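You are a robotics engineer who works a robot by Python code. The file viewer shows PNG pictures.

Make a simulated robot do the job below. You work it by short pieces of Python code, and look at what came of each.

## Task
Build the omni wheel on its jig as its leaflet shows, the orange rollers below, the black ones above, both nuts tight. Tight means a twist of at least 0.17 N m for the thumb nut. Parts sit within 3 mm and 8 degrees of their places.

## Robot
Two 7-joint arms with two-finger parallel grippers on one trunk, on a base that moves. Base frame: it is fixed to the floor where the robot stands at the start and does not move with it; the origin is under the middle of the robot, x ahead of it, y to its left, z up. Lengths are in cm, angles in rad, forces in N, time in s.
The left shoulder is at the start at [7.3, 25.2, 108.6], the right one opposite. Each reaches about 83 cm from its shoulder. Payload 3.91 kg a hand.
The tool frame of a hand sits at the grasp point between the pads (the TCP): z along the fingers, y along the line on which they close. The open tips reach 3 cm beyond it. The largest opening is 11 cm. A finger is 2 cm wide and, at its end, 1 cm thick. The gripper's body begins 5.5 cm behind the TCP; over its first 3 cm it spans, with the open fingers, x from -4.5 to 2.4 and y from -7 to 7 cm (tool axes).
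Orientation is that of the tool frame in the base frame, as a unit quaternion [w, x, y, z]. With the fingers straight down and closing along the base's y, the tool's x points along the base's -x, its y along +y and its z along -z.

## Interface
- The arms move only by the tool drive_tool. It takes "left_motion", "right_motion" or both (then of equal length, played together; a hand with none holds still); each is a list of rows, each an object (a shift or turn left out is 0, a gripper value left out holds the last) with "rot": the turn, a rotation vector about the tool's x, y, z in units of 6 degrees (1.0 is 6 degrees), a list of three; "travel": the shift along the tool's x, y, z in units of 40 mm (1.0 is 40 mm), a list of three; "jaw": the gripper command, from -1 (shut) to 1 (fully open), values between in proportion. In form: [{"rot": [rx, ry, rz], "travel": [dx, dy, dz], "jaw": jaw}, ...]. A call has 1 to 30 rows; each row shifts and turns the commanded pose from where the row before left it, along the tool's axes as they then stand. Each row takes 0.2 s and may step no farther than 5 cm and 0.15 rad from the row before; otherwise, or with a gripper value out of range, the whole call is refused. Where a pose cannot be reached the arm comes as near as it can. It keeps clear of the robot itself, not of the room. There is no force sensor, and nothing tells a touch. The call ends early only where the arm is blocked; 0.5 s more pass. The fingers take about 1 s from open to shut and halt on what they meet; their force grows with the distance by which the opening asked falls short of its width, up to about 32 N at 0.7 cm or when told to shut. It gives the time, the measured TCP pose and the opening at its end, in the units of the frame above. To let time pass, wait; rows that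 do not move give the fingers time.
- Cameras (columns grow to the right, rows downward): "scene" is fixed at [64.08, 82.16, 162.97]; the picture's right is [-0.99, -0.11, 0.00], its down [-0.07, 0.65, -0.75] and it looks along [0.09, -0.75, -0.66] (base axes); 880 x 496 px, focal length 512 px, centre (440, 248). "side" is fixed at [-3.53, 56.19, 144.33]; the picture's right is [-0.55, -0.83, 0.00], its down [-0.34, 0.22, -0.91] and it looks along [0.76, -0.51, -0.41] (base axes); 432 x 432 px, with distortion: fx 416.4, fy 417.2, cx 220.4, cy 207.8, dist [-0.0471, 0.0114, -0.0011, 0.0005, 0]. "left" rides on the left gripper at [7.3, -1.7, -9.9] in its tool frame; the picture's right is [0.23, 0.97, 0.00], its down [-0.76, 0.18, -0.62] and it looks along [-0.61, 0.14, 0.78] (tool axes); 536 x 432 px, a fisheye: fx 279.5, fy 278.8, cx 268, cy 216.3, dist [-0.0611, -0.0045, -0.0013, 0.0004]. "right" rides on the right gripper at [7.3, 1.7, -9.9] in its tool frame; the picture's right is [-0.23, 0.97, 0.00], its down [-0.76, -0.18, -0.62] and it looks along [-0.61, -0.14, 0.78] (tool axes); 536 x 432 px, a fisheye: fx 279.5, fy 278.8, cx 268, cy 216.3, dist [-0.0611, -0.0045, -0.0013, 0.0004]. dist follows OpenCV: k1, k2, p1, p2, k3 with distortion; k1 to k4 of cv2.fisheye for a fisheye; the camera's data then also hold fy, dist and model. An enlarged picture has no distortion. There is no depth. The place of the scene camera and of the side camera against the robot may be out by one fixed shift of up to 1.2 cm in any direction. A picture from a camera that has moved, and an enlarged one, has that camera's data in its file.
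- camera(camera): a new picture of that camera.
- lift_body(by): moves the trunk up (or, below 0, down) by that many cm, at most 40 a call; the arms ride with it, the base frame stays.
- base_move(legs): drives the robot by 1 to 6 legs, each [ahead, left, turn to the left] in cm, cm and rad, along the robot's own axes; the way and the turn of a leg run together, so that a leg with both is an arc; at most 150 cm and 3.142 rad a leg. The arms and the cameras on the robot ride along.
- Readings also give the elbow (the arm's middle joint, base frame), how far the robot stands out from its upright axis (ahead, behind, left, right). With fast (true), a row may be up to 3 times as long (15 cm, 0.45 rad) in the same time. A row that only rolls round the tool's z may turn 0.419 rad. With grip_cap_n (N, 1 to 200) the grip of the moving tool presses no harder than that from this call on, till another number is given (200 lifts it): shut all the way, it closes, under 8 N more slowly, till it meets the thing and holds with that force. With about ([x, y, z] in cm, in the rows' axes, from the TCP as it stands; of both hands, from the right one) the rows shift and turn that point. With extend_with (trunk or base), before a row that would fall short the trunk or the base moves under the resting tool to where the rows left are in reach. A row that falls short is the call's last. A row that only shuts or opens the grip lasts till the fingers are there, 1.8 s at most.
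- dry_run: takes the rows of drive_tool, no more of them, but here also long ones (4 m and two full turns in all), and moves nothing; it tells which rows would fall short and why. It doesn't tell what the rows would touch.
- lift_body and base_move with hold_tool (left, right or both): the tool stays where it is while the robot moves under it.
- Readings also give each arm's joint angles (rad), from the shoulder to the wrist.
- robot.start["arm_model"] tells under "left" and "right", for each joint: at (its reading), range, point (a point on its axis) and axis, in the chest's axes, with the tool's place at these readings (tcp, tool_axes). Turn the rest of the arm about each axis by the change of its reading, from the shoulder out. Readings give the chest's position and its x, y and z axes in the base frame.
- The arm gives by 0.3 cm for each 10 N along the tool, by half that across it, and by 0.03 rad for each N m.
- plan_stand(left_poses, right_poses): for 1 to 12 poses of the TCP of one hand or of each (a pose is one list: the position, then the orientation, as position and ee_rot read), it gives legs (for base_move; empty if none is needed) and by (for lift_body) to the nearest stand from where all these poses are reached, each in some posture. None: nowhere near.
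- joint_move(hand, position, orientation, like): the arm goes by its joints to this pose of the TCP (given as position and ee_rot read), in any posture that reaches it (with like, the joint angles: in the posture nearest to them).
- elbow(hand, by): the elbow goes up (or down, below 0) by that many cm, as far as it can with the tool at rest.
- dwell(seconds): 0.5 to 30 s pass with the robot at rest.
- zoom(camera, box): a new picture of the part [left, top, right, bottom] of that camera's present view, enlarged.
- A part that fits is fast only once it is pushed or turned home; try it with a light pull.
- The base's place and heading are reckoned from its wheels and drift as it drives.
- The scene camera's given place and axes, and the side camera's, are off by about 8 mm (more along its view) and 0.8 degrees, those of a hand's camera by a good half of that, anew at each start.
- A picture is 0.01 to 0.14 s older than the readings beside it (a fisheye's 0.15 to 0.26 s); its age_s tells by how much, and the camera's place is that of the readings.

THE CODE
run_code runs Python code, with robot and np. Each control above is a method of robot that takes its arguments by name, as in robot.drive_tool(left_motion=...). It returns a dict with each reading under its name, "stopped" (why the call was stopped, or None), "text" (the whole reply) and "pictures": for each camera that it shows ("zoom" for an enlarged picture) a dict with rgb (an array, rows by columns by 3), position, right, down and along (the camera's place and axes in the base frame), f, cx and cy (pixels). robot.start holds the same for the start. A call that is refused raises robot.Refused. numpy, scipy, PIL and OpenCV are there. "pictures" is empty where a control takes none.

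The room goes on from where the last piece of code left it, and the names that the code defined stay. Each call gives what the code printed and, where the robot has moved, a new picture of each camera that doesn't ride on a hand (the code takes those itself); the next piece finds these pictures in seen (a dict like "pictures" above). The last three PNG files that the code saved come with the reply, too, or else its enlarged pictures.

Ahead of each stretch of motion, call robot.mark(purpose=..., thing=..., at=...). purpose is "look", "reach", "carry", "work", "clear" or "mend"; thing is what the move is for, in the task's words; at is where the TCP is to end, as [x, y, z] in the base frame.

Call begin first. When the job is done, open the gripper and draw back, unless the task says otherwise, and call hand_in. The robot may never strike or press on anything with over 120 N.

Request:
begin()

```text
The code runs in /workdir/runs/start0.
clock: 0.0
left_position: [53.96, 19.46, 105.01]
left_ee_rot: [0.0, 0.0, 1.0, 0.0]
left_width: 10.99
left_joint angles: [2.14, 0.585, -1.148, 1.574, 1.602, -2.011, 1.004]
left_elbow: [36.53, 41.25, 110.76]
right_position: [38.29, -20.2, 113.0]
right_ee_rot: [0.0, 0.0, 1.0, 0.0]
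right_width: 11.0
right_joint angles: [0.155, 2.459, 0.895, 2.023, -0.723, 1.456, -2.171]
right_elbow: [18.97, -44.53, 133.14]
trunk travel left (down, up): [-35.0, 16.4]
robot x, y, heading: [-0.17, 0.01, -0.002]
stands out: [59.1, 30.6, 49.1, 52.1]
chest position: [5.68, 0.01, 109.6]
chest axes: [[0.8595, 0.0, -0.5112], [0.0, 1.0, 0.0], [0.5112, 0.0, 0.8595]]
at 0 s; pictures: scene, side
```

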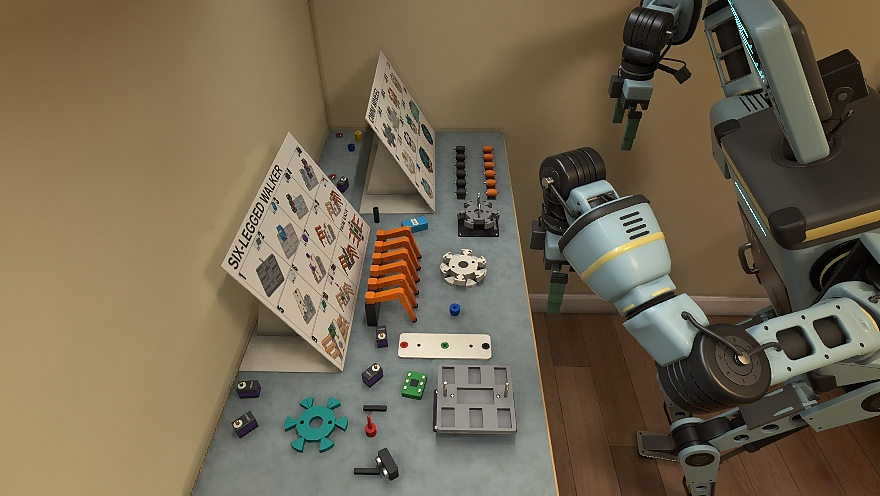

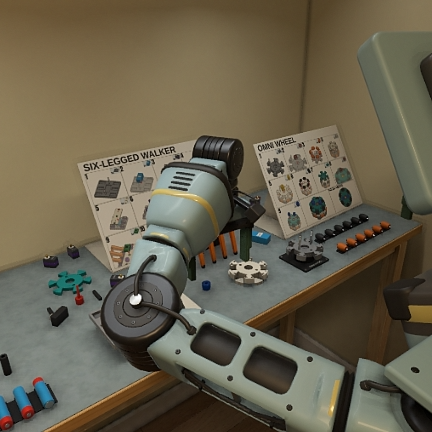

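```python
print(robot.start.keys())
print(robot.start['text'])
import json
print(robot.start['arm_model'])
from PIL import Image
def save(p,name):
    Image.fromarray(np.asarray(p['rgb'] if isinstance(p,dict) else p).astype(np.uint8)).save(name)
r=robot.zoom(camera='side',box=[250,120,370,240]); save(r['pictures']['zoom'],'a.png')
print({k:v for k,v in r['pictures']['zoom'].items() if k!='rgb'}, r['pictures']['zoom']['rgb'].shape)
r=robot.zoom(camera='scene',box=[400,130,540,260]); save(r['pictures']['zoom'],'b.png')
r=robot.camera(camera='right'); save(r['pictures']['right'],'c.png')
print({k:v for k,v in r['pictures']['right'].items() if k!='rgb'})
```

```text
dict_keys(['stopped', 'text', 'clock', 'left_position', 'left_ee_rot', 'left_width', 'left_joint angles', 'left_elbow', 'right_position', 'right_ee_rot', 'right_width', 'right_joint angles', 'right_elbow', 'trunk travel left (down, up)', 'robot x, y, heading', 'stands out', 'chest position', 'chest axes', 'pictures', 'arm_model'])
clock: 0.0
left_position: [53.96, 19.46, 105.01]
left_ee_rot: [0.0, 0.0, 1.0, 0.0]
left_width: 10.99
left_joint angles: [2.14, 0.585, -1.148, 1.574, 1.602, -2.011, 1.004]
left_elbow: [36.53, 41.25, 110.76]
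right_position: [38.29, -20.2, 113.0]
right_ee_rot: [0.0, 0.0, 1.0, 0.0]
right_width: 11.0
right_joint angles: [0.155, 2.459, 0.895, 2.023, -0.723, 1.456, -2.171]
right_elbow: [18.97, -44.53, 133.14]
trunk travel left (down, up): [-35.0, 16.4]
robot x, y, heading: [-0.17, 0.01, -0.002]
stands out: [59.1, 30.6, 49.1, 52.1]
chest position: [5.68, 0.01, 109.6]
chest axes: [[0.8595, 0.0, -0.5112], [0.0, 1.0, 0.0], [0.5112, 0.0, 0.8595]]
{'left': {'at': [2.13942, 0.58399, -1.14912, 1.57376, 1.60186, -2.0101, 1.00269], 'range': [[-1.15192, 2.96706], [-0.40143, 2.56563], [-2.56563, 2.56563], [0.03491, 2.51327], [-2.86234, 2.86234], [-2.00713, 2.00713], [-3.00197, 3.00197]], 'point': [[2.0, 18.2, 0.0], [2.0, 25.2, 0.0], [9.02, 30.7, 4.49], [26.01, 41.26, 16.8], [30.1, 35.41, 24.19], [34.3, 19.48, 37.03], [37.11, 19.48, 32.3]], 'axis': [[0.0, -1.0, 0.0], [-0.5385, 0.0, 0.8426], [-0.703, -0.5513, -0.4493], [0.6815, -0.3415, -0.6473], [-0.2014, 0.7628, -0.6144], [-0.7244, -0.5382, -0.4308], [-0.5111, 0.0, 0.8595]], 'slides': [False, False, False, False, False, False, False], 'tcp': [44.01, 19.48, 20.7], 'tool_axes': [[-0.8595, -0.0003, -0.5111], [-0.0003, 1.0, -0.0001], [0.5111, 0.0, -0.8595]]}, 'right': {'at': [0.15516, 2.45934, 0.89448, 2.02336, -0.72239, 1.45595, -2.17049], 'range': [[-1.15192, 2.96706], [-0.40143, 2.56563], [-2.56563, 2.56563], [0.03491, 2.51327], [-2.86234, 2.86234], [-2.00713, 2.00713], [-3.00197, 3.00197]], 'point': [[2.0, -18.2, 0.0], [2.0, -25.2, 0.0], [0.8, -31.49, 7.66], [-0.36, -44.37, 27.27], [5.34, -37.21, 31.96], [16.62, -20.08, 35.89], [19.44, -20.08, 31.17]], 'axis': [[0.0, -1.0, 0.0], [-0.988, 0.0, -0.1545], [-0.1199, -0.6305, 0.7669], [-0.8315, 0.4858, 0.2694], [0.5403, 0.8201, 0.1885], [-0.7093, 0.5644, -0.4223], [0.5117, 0.0002, -0.8592]], 'slides':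 [False, False, False, False, False, False, False], 'tcp': [26.34, -20.08, 19.57], 'tool_axes': [[-0.8592, 0.0, -0.5117], [-0.0002, 1.0, 0.0002], [0.5117, 0.0002, -0.8592]]}}
{'position': array([ -3.53,  56.19, 144.33]), 'right': array([-0.5535, -0.8329,  0.    ]), 'down': array([-0.3374,  0.2242, -0.9143]), 'along': array([ 0.7614, -0.506 , -0.4051]), 'f': 1486.4, 'cx': -105.7, 'cy': 315.5, 'age_s': 0.114} (432, 432, 3)
{'position': array([ 30.91, -18.34, 122.76]), 'right': array([2.258e-01, 9.742e-01, 3.000e-04]), 'down': array([ 0.7617, -0.1767,  0.6233]), 'along': array([ 0.6073, -0.1405, -0.782 ]), 'f': 279.5, 'cx': 268.0, 'cy': 216.3, 'fy': 278.8, 'dist': array([-0.0611, -0.0045, -0.0013,  0.0004]), 'model': 'fisheye', 'age_s': 0.217}
at 0 s; pictures: a.png, b.png, c.png
```

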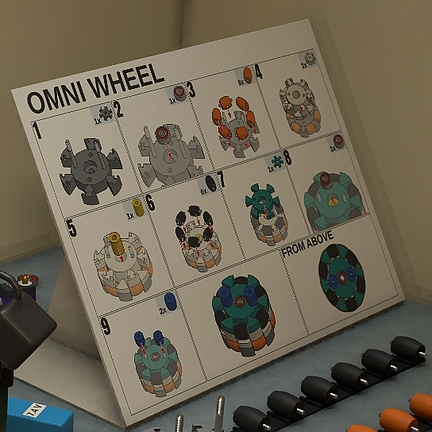

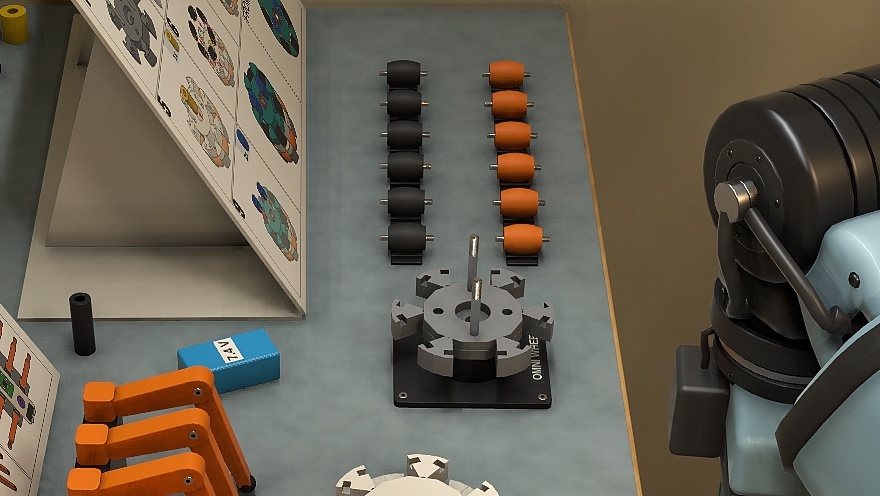

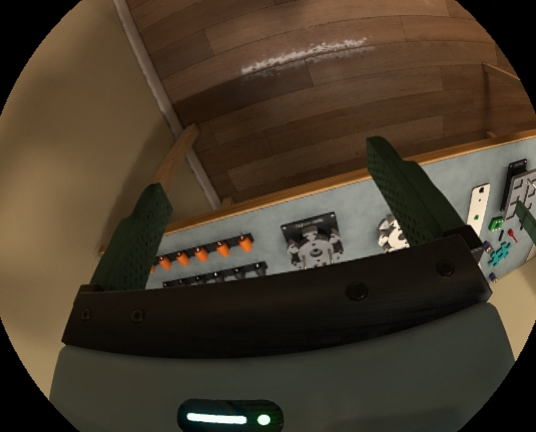

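```python
def zoom(cam,box,name=None,scale=1):
    r=robot.zoom(camera=cam,box=box); p=r['pictures']['zoom']
    if name:
        im=Image.fromarray(np.asarray(p['rgb']).astype(np.uint8))
        if scale!=1: im=im.resize((int(im.width*scale),int(im.height*scale)),Image.LANCZOS)
        im.save(name)
    return p
zoom('side',[256,138,310,192],'a.png',2);zoom('side',[296,128,350,182],'b.png',2);zoom('side',[266,170,320,224],'c.png',2)
```

```text
at 0 s; pictures: a.png, b.png, c.png
```

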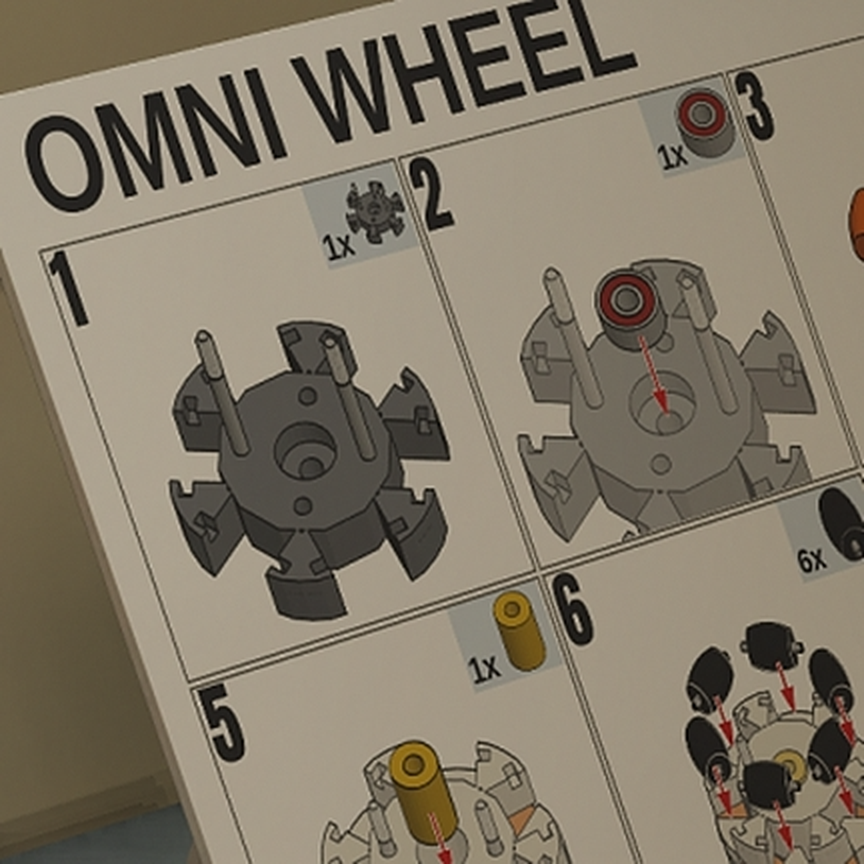

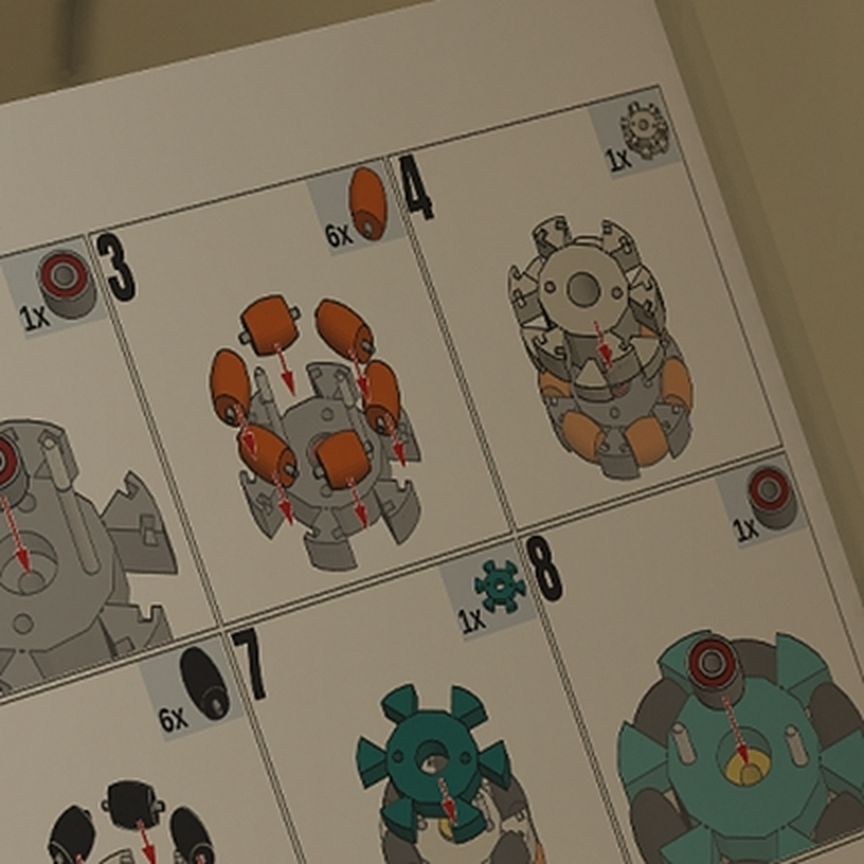

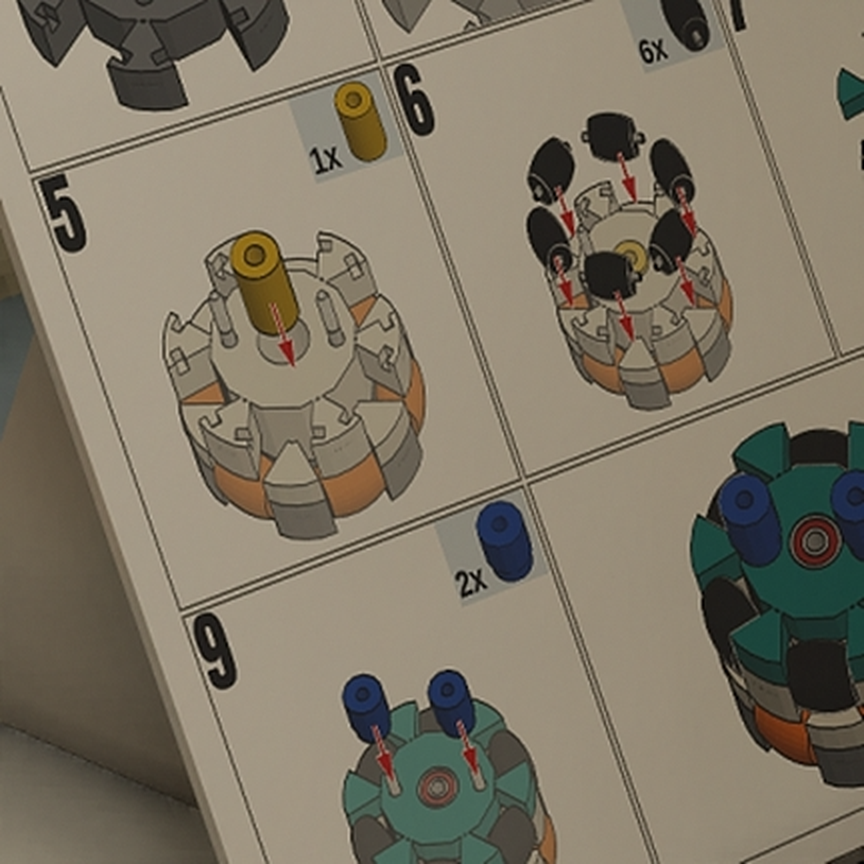

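```python
zoom('side',[306,156,360,210],'a.png',2);zoom('side',[276,190,330,244],'b.png',2);zoom('side',[312,178,366,232],'c.png',2)
```

```text
at 0 s; pictures: a.png, b.png, c.png
```

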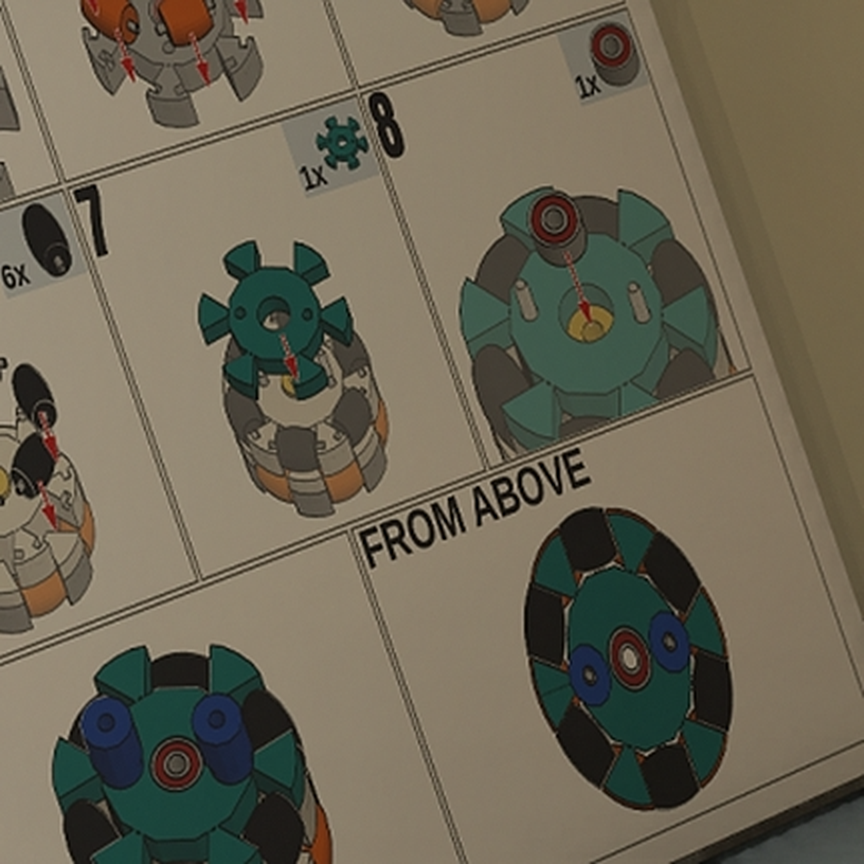

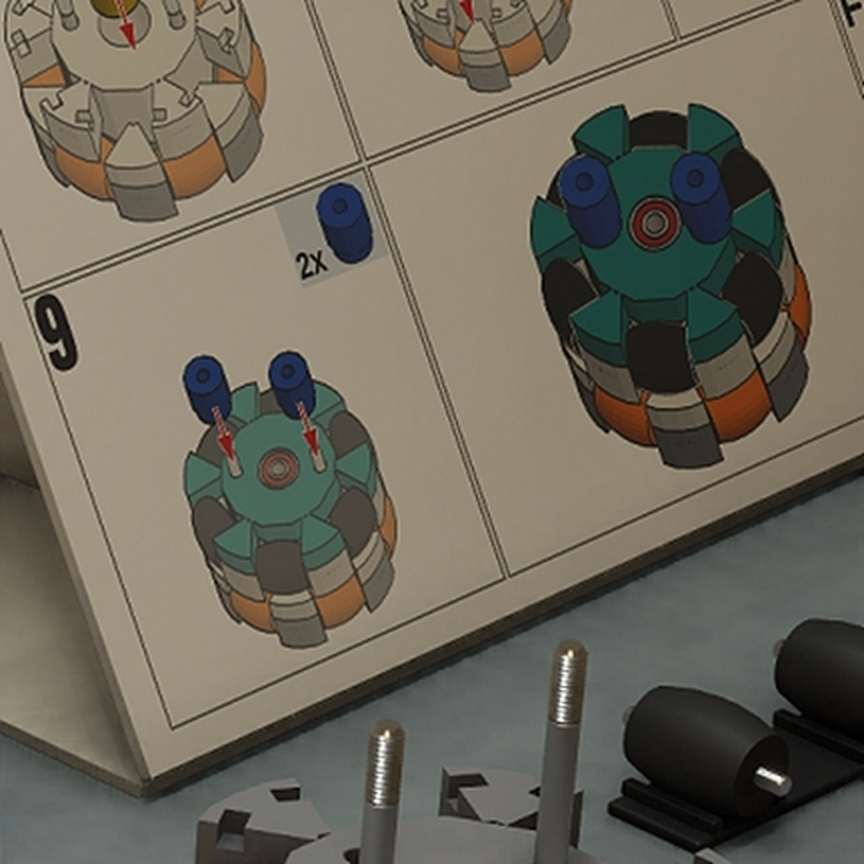

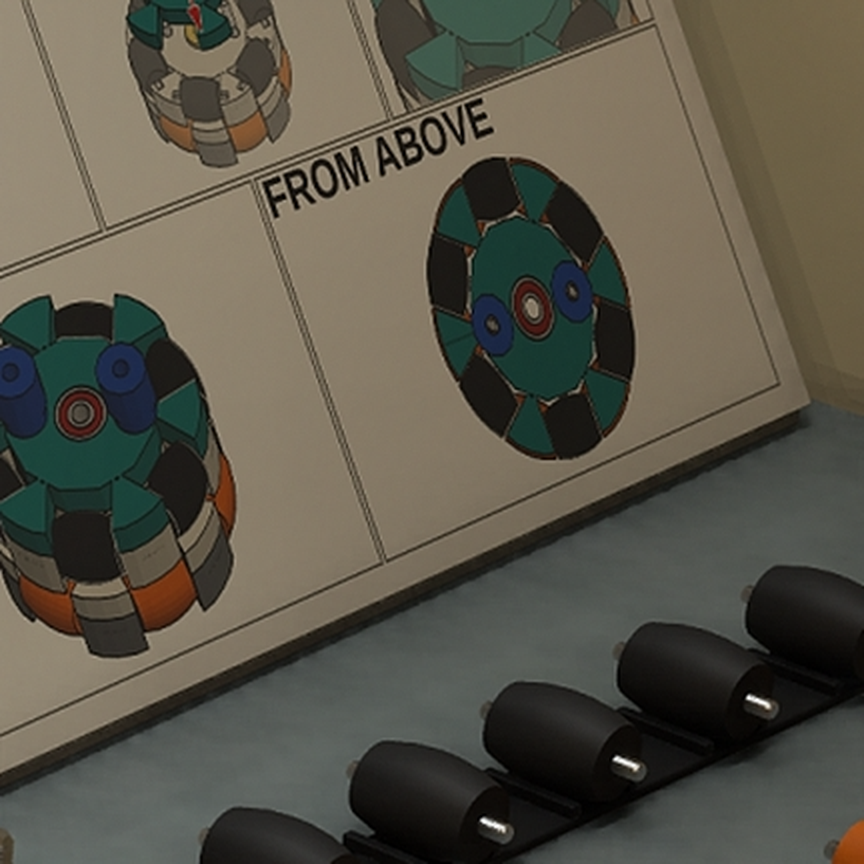

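```python
zoom('scene',[300,110,446,230],'a.png',1.5);zoom('scene',[400,220,540,340],'b.png',1.5);zoom('scene',[220,350,480,496],'c.png',1.5)
```

```text
at 0 s; pictures: a.png, b.png, c.png
```

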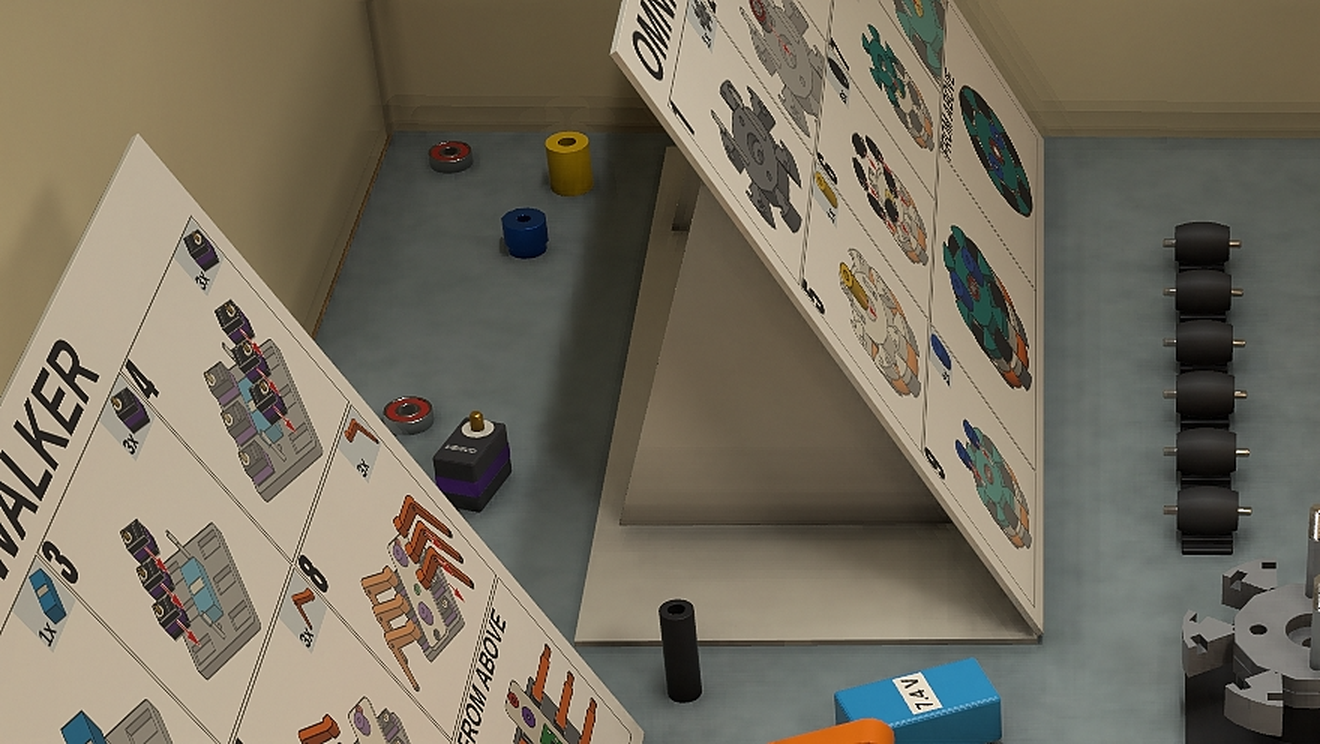

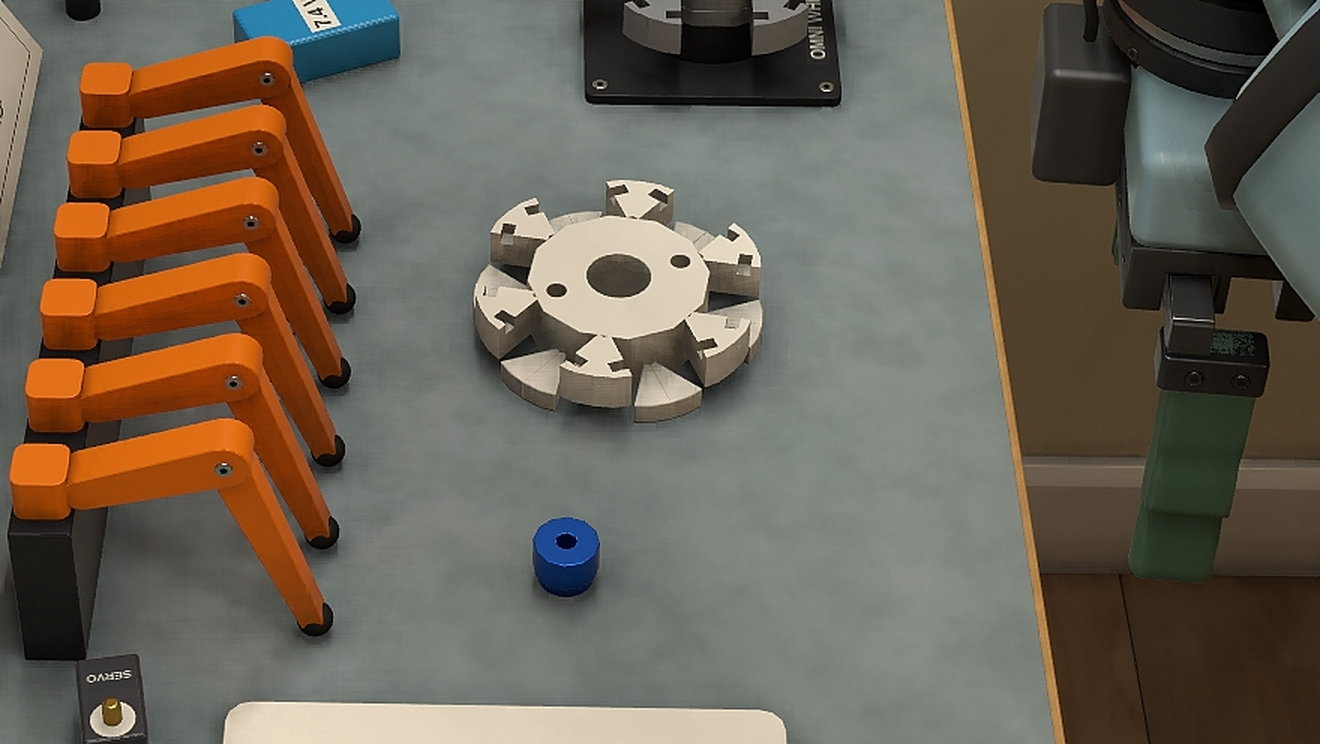

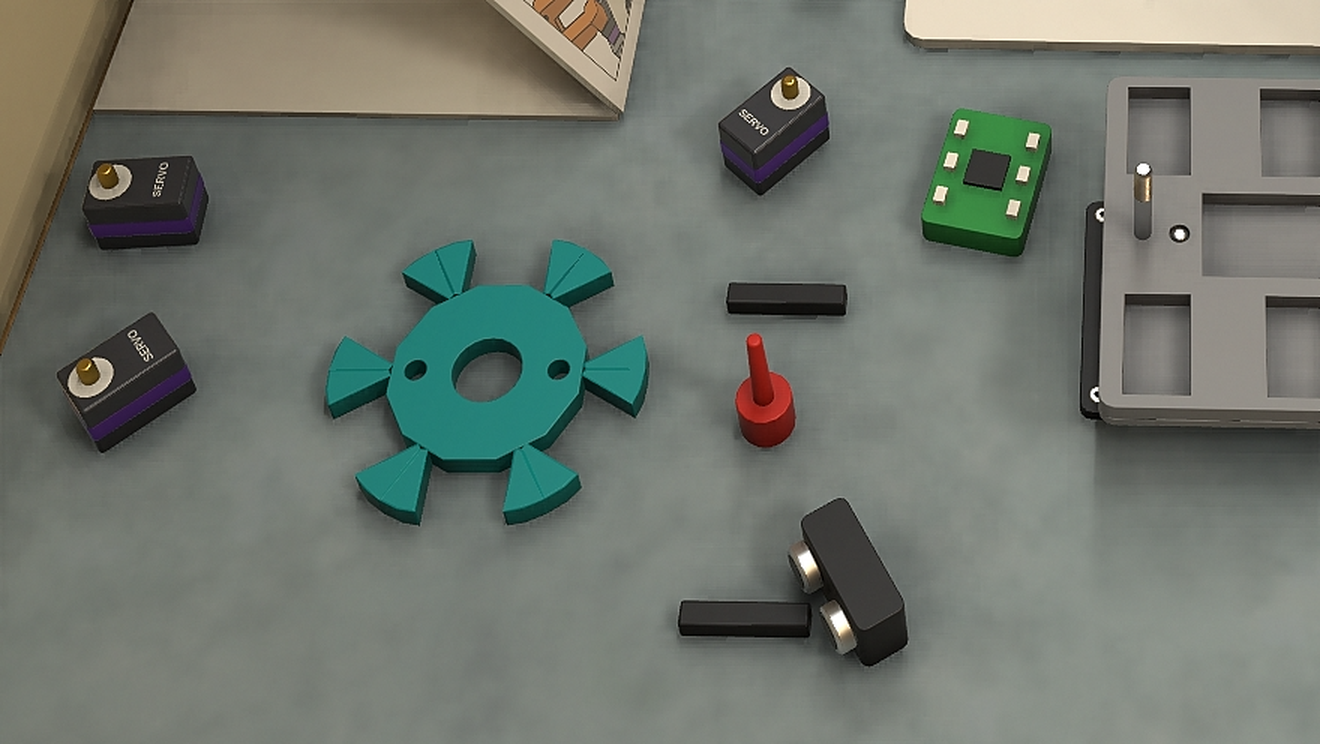

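```python
zoom('side',[0,240,150,432],'a.png',2);zoom('side',[180,180,350,320],'b.png',2)
r=robot.camera(camera='left'); p=r['pictures']['left']; Image.fromarray(p['rgb']).resize((1072,864),Image.LANCZOS).save('c.png')
```

```text
at 0 s; pictures: a.png, b.png, c.png
```

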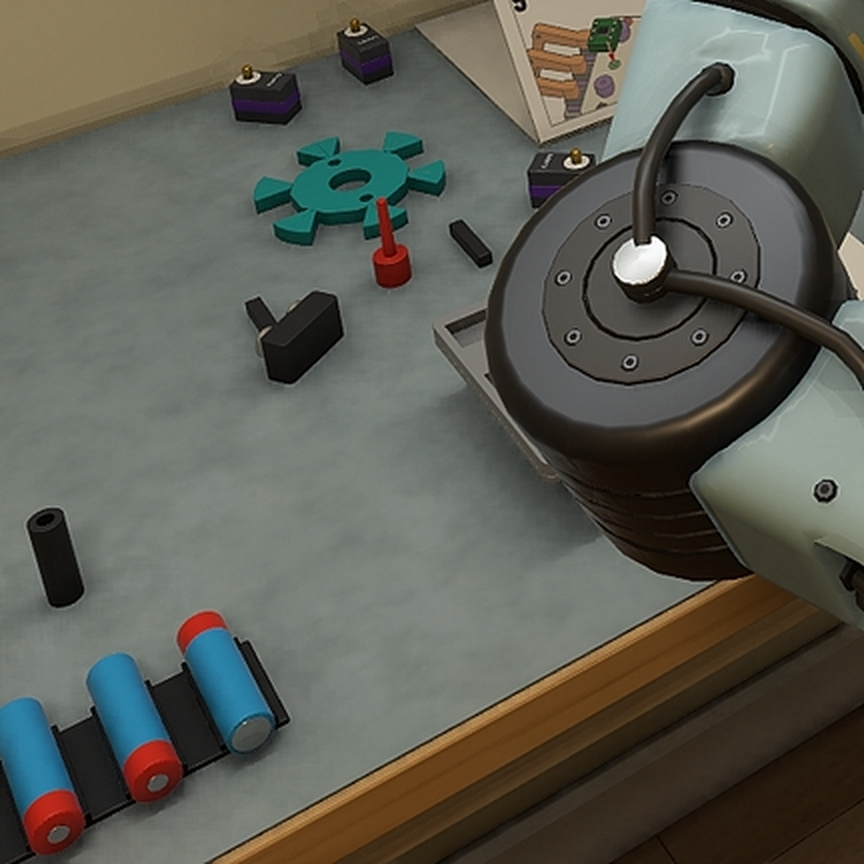

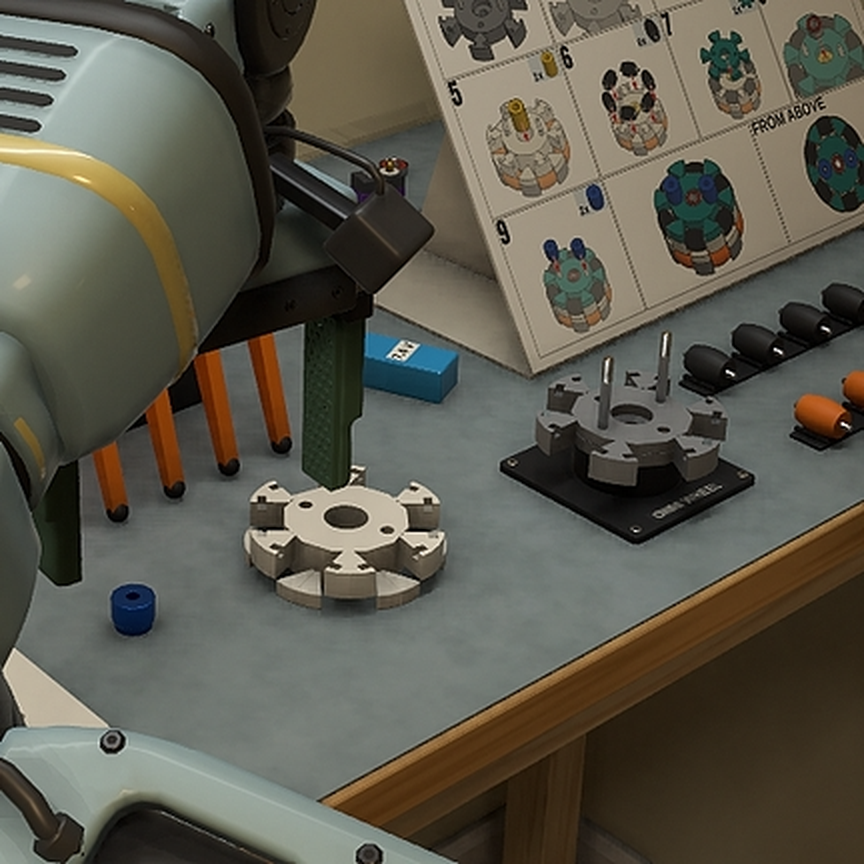

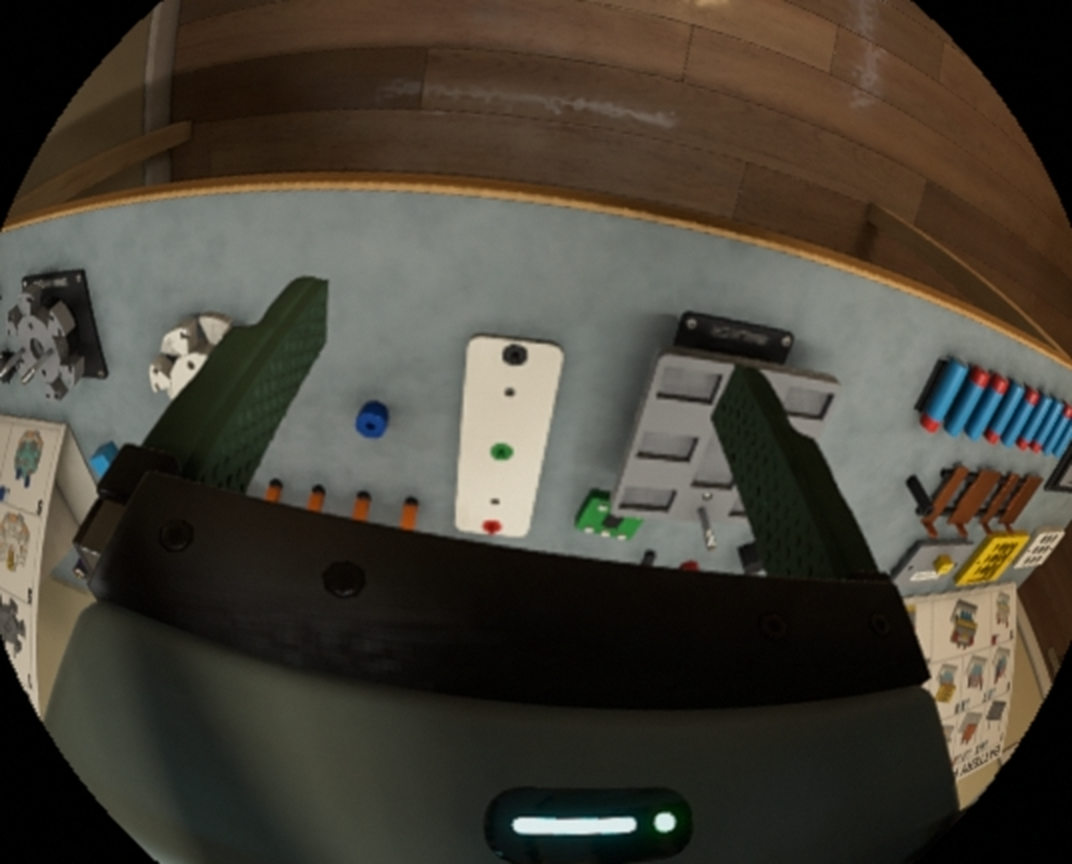

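```python
import cv2, pickle
from scipy.spatial.transform import Rotation as Rot
from scipy.optimize import least_squares
from PIL import ImageDraw
def meta(p): return {k:v for k,v in p.items() if k!='rgb'}
Z={}
Z['sc_jig']=zoom('scene',[440,180,520,245],'a.png',1.5)
Z['sd_jig']=zoom('side',[272,226,336,290],'b.png',2)
Z['r_jig']=zoom('right',[270,195,360,285],'c.png',2)
for k in Z: print(k,meta(Z[k]),Z[k]['rgb'].shape)
print(meta(robot.start['pictures']['scene']),meta(robot.start['pictures']['side']))
```

```text
sc_jig {'position': array([ 64.08,  82.16, 162.97]), 'right': array([-0.9936, -0.1133,  0.    ]), 'down': array([-0.0745,  0.6529, -0.7538]), 'along': array([ 0.0854, -0.7489, -0.6571]), 'f': 3905.8, 'cx': 134.8, 'cy': 518.9, 'age_s': 0.108} (496, 880, 3)
sd_jig {'position': array([ -3.53,  56.19, 144.33]), 'right': array([-0.5535, -0.8329,  0.    ]), 'down': array([-0.3374,  0.2242, -0.9143]), 'along': array([ 0.7614, -0.506 , -0.4051]), 'f': 2786.3, 'cx': -345.9, 'cy': -121.0, 'age_s': 0.114} (432, 432, 3)
r_jig {'position': array([ 30.91, -18.34, 122.76]), 'right': array([2.258e-01, 9.742e-01, 3.000e-04]), 'down': array([ 0.7617, -0.1767,  0.6233]), 'along': array([ 0.6073, -0.1405, -0.782 ]), 'f': 1548.1, 'cx': -11.0, 'cy': 125.1, 'age_s': 0.217} (536, 536, 3)
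{'position': array([ 64.08,  82.16, 162.97]), 'right': array([-0.9936, -0.1133,  0.    ]), 'down': array([-0.0745,  0.6529, -0.7538]), 'along': array([ 0.0854, -0.7489, -0.6571]), 'f': 511.8, 'cx': 440.0, 'cy': 248.0, 'age_s': 0.108} {'position': array([ -3.53,  56.19, 144.33]), 'right': array([-0.5535, -0.8329,  0.    ]), 'down': array([-0.3374,  0.2242, -0.9143]), 'along': array([ 0.7614, -0.506 , -0.4051]), 'f': 416.4, 'cx': 220.4, 'cy': 207.8, 'fy': 417.2, 'dist': array([-0.0471,  0.0114, -0.0011,  0.0005,  0.    ]), 'model': 'radial', 'age_s': 0.114}
at 0 s; pictures: a.png, b.png, c.png
```

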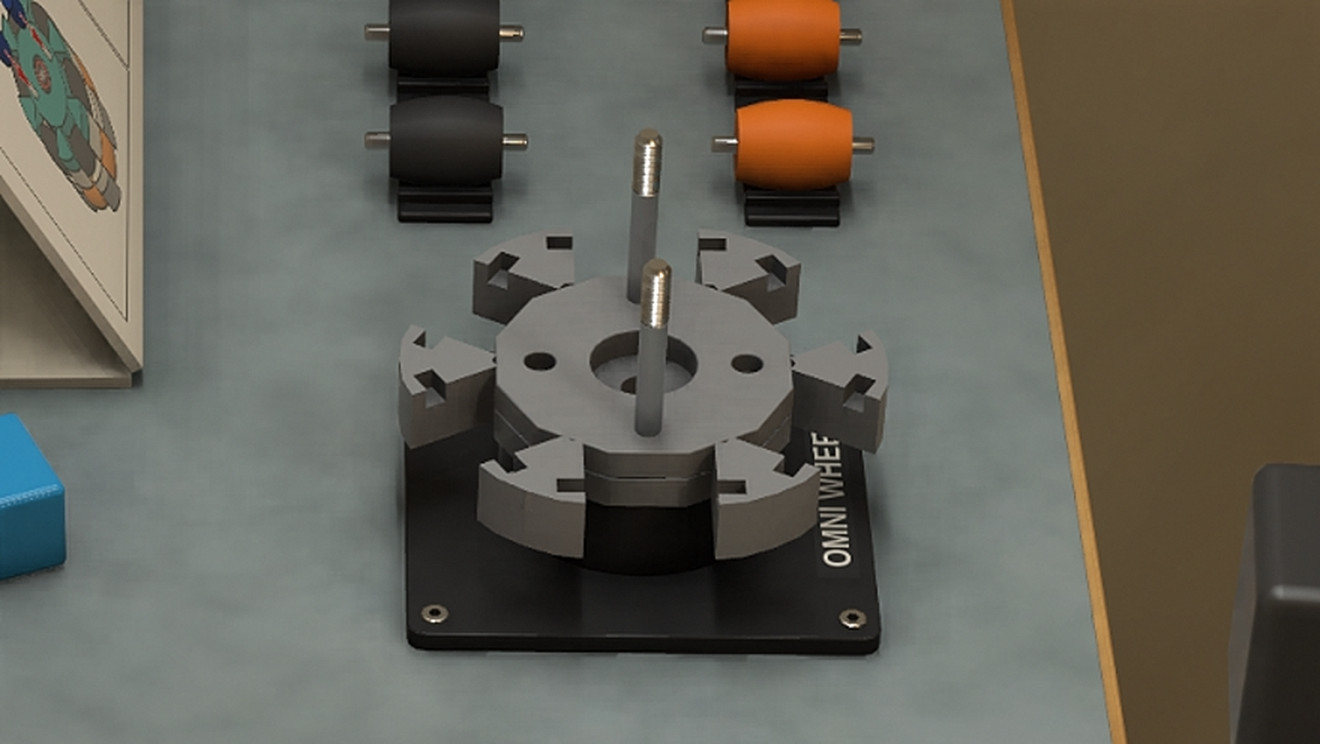

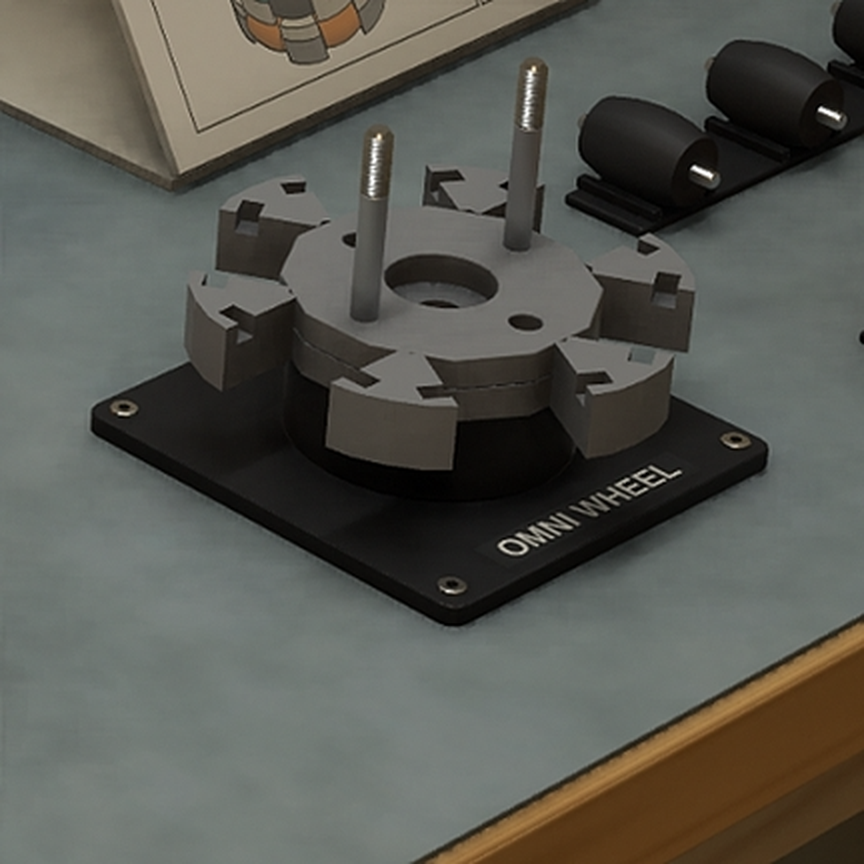

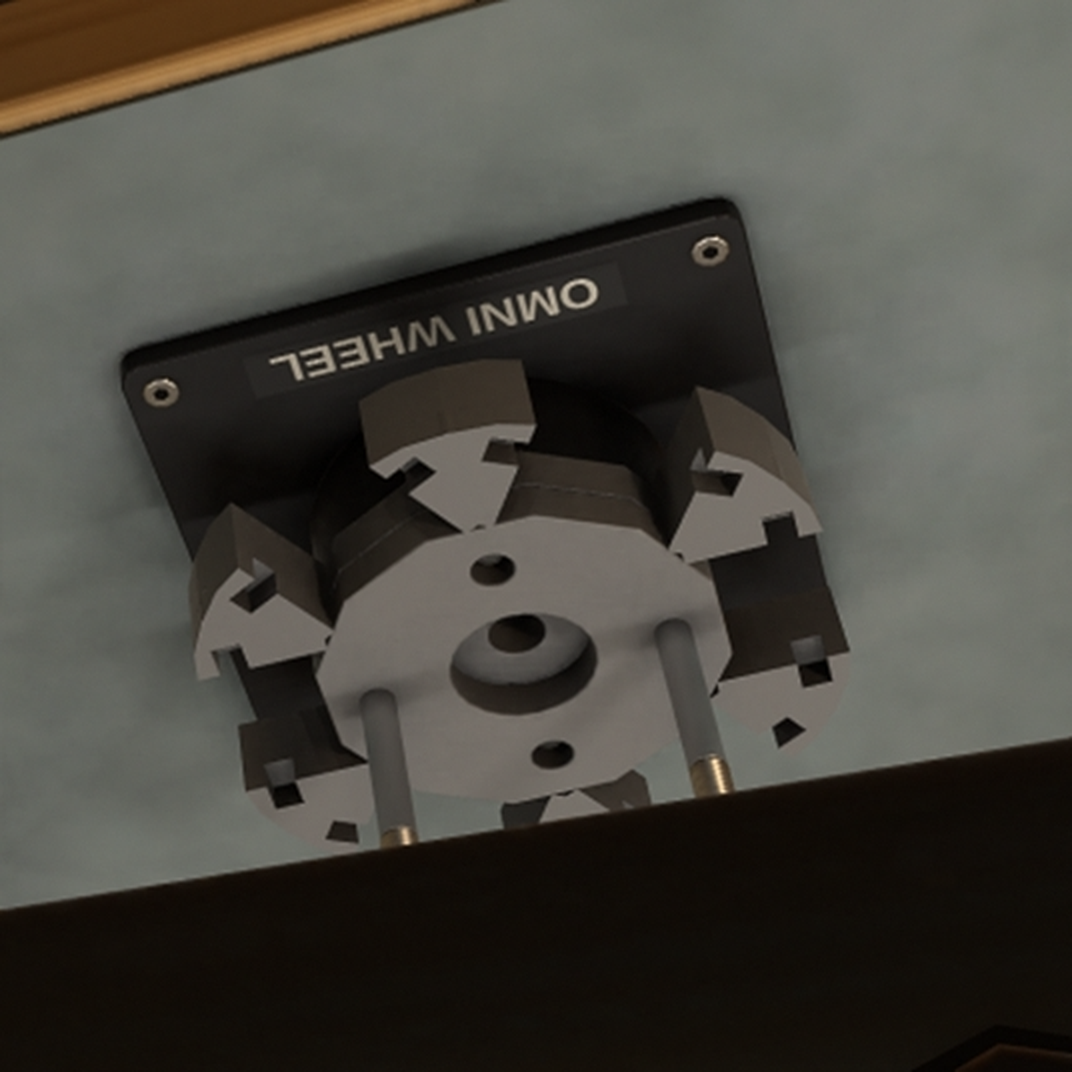

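```python
def ray(p,u,v):
    # pinhole zoom picture
    d=p['right']*(u-p['cx'])/p['f']+p['down']*(v-p['cy'])/p.get('fy',p['f'])+p['along']
    return np.array(p['position'],float),d/np.linalg.norm(d)
def tri(rays):
    A=np.zeros((3,3));b=np.zeros(3)
    for o,d in rays:
        M=np.eye(3)-np.outer(d,d);A+=M;b+=M@o
    X=np.linalg.solve(A,b)
    return X,[round(float(np.linalg.norm(np.cross(X-o,d))),2) for o,d in rays]
def onz(r,z):
    o,d=r;return o+d*(z-o[2])/d[2]
np.set_printoptions(precision=3,suppress=True,linewidth=150)
def R_(k,u,v,s): return ray(Z[k],u/s,v/s)
print('screw near-left',tri([R_('sc_jig',852,619,1.5),R_('sd_jig',452,585,2),R_('r_jig',709,251,2)]))
print('screw near-right',tri([R_('sd_jig',735,440,2),R_('r_jig',161,393,2)]))
print('screw far-left',tri([R_('sc_jig',434,613,1.5),R_('sd_jig',124,408,2)]))
print('hole near',tri([R_('sc_jig',746,364,1.5),R_('sd_jig',525,322,2),R_('r_jig',493,569,2)]))
print('hole far',tri([R_('sc_jig',539,361,1.5),R_('r_jig',552,754,2)]))
print('stud L top',tri([R_('sc_jig',657,262,1.5),R_('sd_jig',377,128,2)]))
print('stud R top',tri([R_('sc_jig',649,132,1.5),R_('sd_jig',534,61,2)]))
print('center',tri([R_('sc_jig',643,363,1.5),R_('sd_jig',441,281,2),R_('r_jig',524,664,2)]))
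sc=robot.start['pictures']['scene']
zt=82
for n,(u,v) in dict(bear1=(351,136),spacer=(359,139),nut2=(351,150),bear2=(335,177),servo=(343,187),nut1=(454,313),white=(464,272),teal=(316,425),leafFL=(435,213),leafFR=(435,132),leafBL=(361,213),corner=(330,131),o1=(491,196),b1=(461,196)).items():
    print(n,onz(ray(sc,u,v),zt))
```

```text
screw near-left (array([ 61.709, -13.843,  85.321]), [0.74, 0.17, 0.7])
screw near-right (array([ 62.91 , -22.881,  85.437]), [0.38, 0.38])
screw far-left (array([ 69.991, -12.612,  85.356]), [0.36, 0.36])
hole near (array([ 64.25 , -17.926,  88.749]), [0.73, 0.16, 0.71])
hole far (array([ 68.647, -17.452,  88.723]), [0.7, 0.7])
stud L top (array([ 65.841, -14.962,  93.006]), [0.33, 0.33])
stud R top (array([ 66.259, -19.651,  92.958]), [0.35, 0.35])
center (array([ 66.401, -17.713,  88.754]), [0.73, 0.16, 0.71])
bear1 [109.24  -61.319  82.   ]
spacer [106.234 -59.707  82.   ]
nut2 [107.102 -52.729  82.   ]
bear2 [107.982 -37.454  82.   ]
servo [104.417 -32.78   82.   ]
nut1 [69.324 10.198 82.   ]
white [68.209 -2.452 82.   ]
teal [90.579 38.432 82.   ]
leafFL [ 77.478 -23.8    82.   ]
leafFR [ 82.729 -67.003  82.   ]
leafBL [ 96.688 -21.609  82.   ]
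corner [116.857 -63.787  82.   ]
o1 [ 63.237 -33.124  82.   ]
b1 [ 71.361 -32.198  82.   ]
at 0 s; pictures: none, as the robot has not moved
```

```python
Z['l_jig']=zoom('left',[0,120,120,240],'a.png',2)
Z['l_mid']=zoom('left',[170,150,300,280],'b.png',2)
Z['l_wk']=zoom('left',[290,140,430,280],'c.png',2)
S0=dict(left=(np.array(robot.start['left_position']),np.array(robot.start['left_ee_rot'])),right=(np.array(robot.start['right_position']),np.array(robot.start['right_ee_rot'])))
for k in Z: print(k,meta(Z[k]),Z[k]['rgb'].shape)
```

```text
sc_jig {'position': array([ 64.08,  82.16, 162.97]), 'right': array([-0.994, -0.113,  0.   ]), 'down': array([-0.074,  0.653, -0.754]), 'along': array([ 0.085, -0.749, -0.657]), 'f': 3905.8, 'cx': 134.8, 'cy': 518.9, 'age_s': 0.108} (496, 880, 3)
sd_jig {'position': array([ -3.53,  56.19, 144.33]), 'right': array([-0.553, -0.833,  0.   ]), 'down': array([-0.337,  0.224, -0.914]), 'along': array([ 0.761, -0.506, -0.405]), 'f': 2786.3, 'cx': -345.9, 'cy': -121.0, 'age_s': 0.114} (432, 432, 3)
r_jig {'position': array([ 30.91, -18.34, 122.76]), 'right': array([0.226, 0.974, 0.   ]), 'down': array([ 0.762, -0.177,  0.623]), 'along': array([ 0.607, -0.141, -0.782]), 'f': 1548.1, 'cx': -11.0, 'cy': 125.1, 'age_s': 0.217} (536, 536, 3)
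l_jig {'position': array([ 46.66,  17.72, 114.73]), 'right': array([-0.228,  0.974, -0.001]), 'down': array([0.762, 0.179, 0.623]), 'along': array([ 0.606,  0.141, -0.783]), 'f': 409.9, 'cx': 782.0, 'cy': 378.1, 'age_s': 0.171} (536, 536, 3)
l_mid {'position': array([ 46.66,  17.72, 114.73]), 'right': array([-0.228,  0.974, -0.001]), 'down': array([0.762, 0.179, 0.623]), 'along': array([ 0.606,  0.141, -0.783]), 'f': 1066.6, 'cx': 406.8, 'cy': 273.4, 'age_s': 0.171} (536, 536, 3)
l_wk {'position': array([ 46.66,  17.72, 114.73]), 'right': array([-0.228,  0.974, -0.001]), 'down': array([0.762, 0.179, 0.623]), 'along': array([ 0.606,  0.141, -0.783]), 'f': 862.7, 'cx': -68.5, 'cy': 292.9, 'age_s': 0.171} (536, 536, 3)
at 0 s; pictures: a.png, b.png, c.png
```

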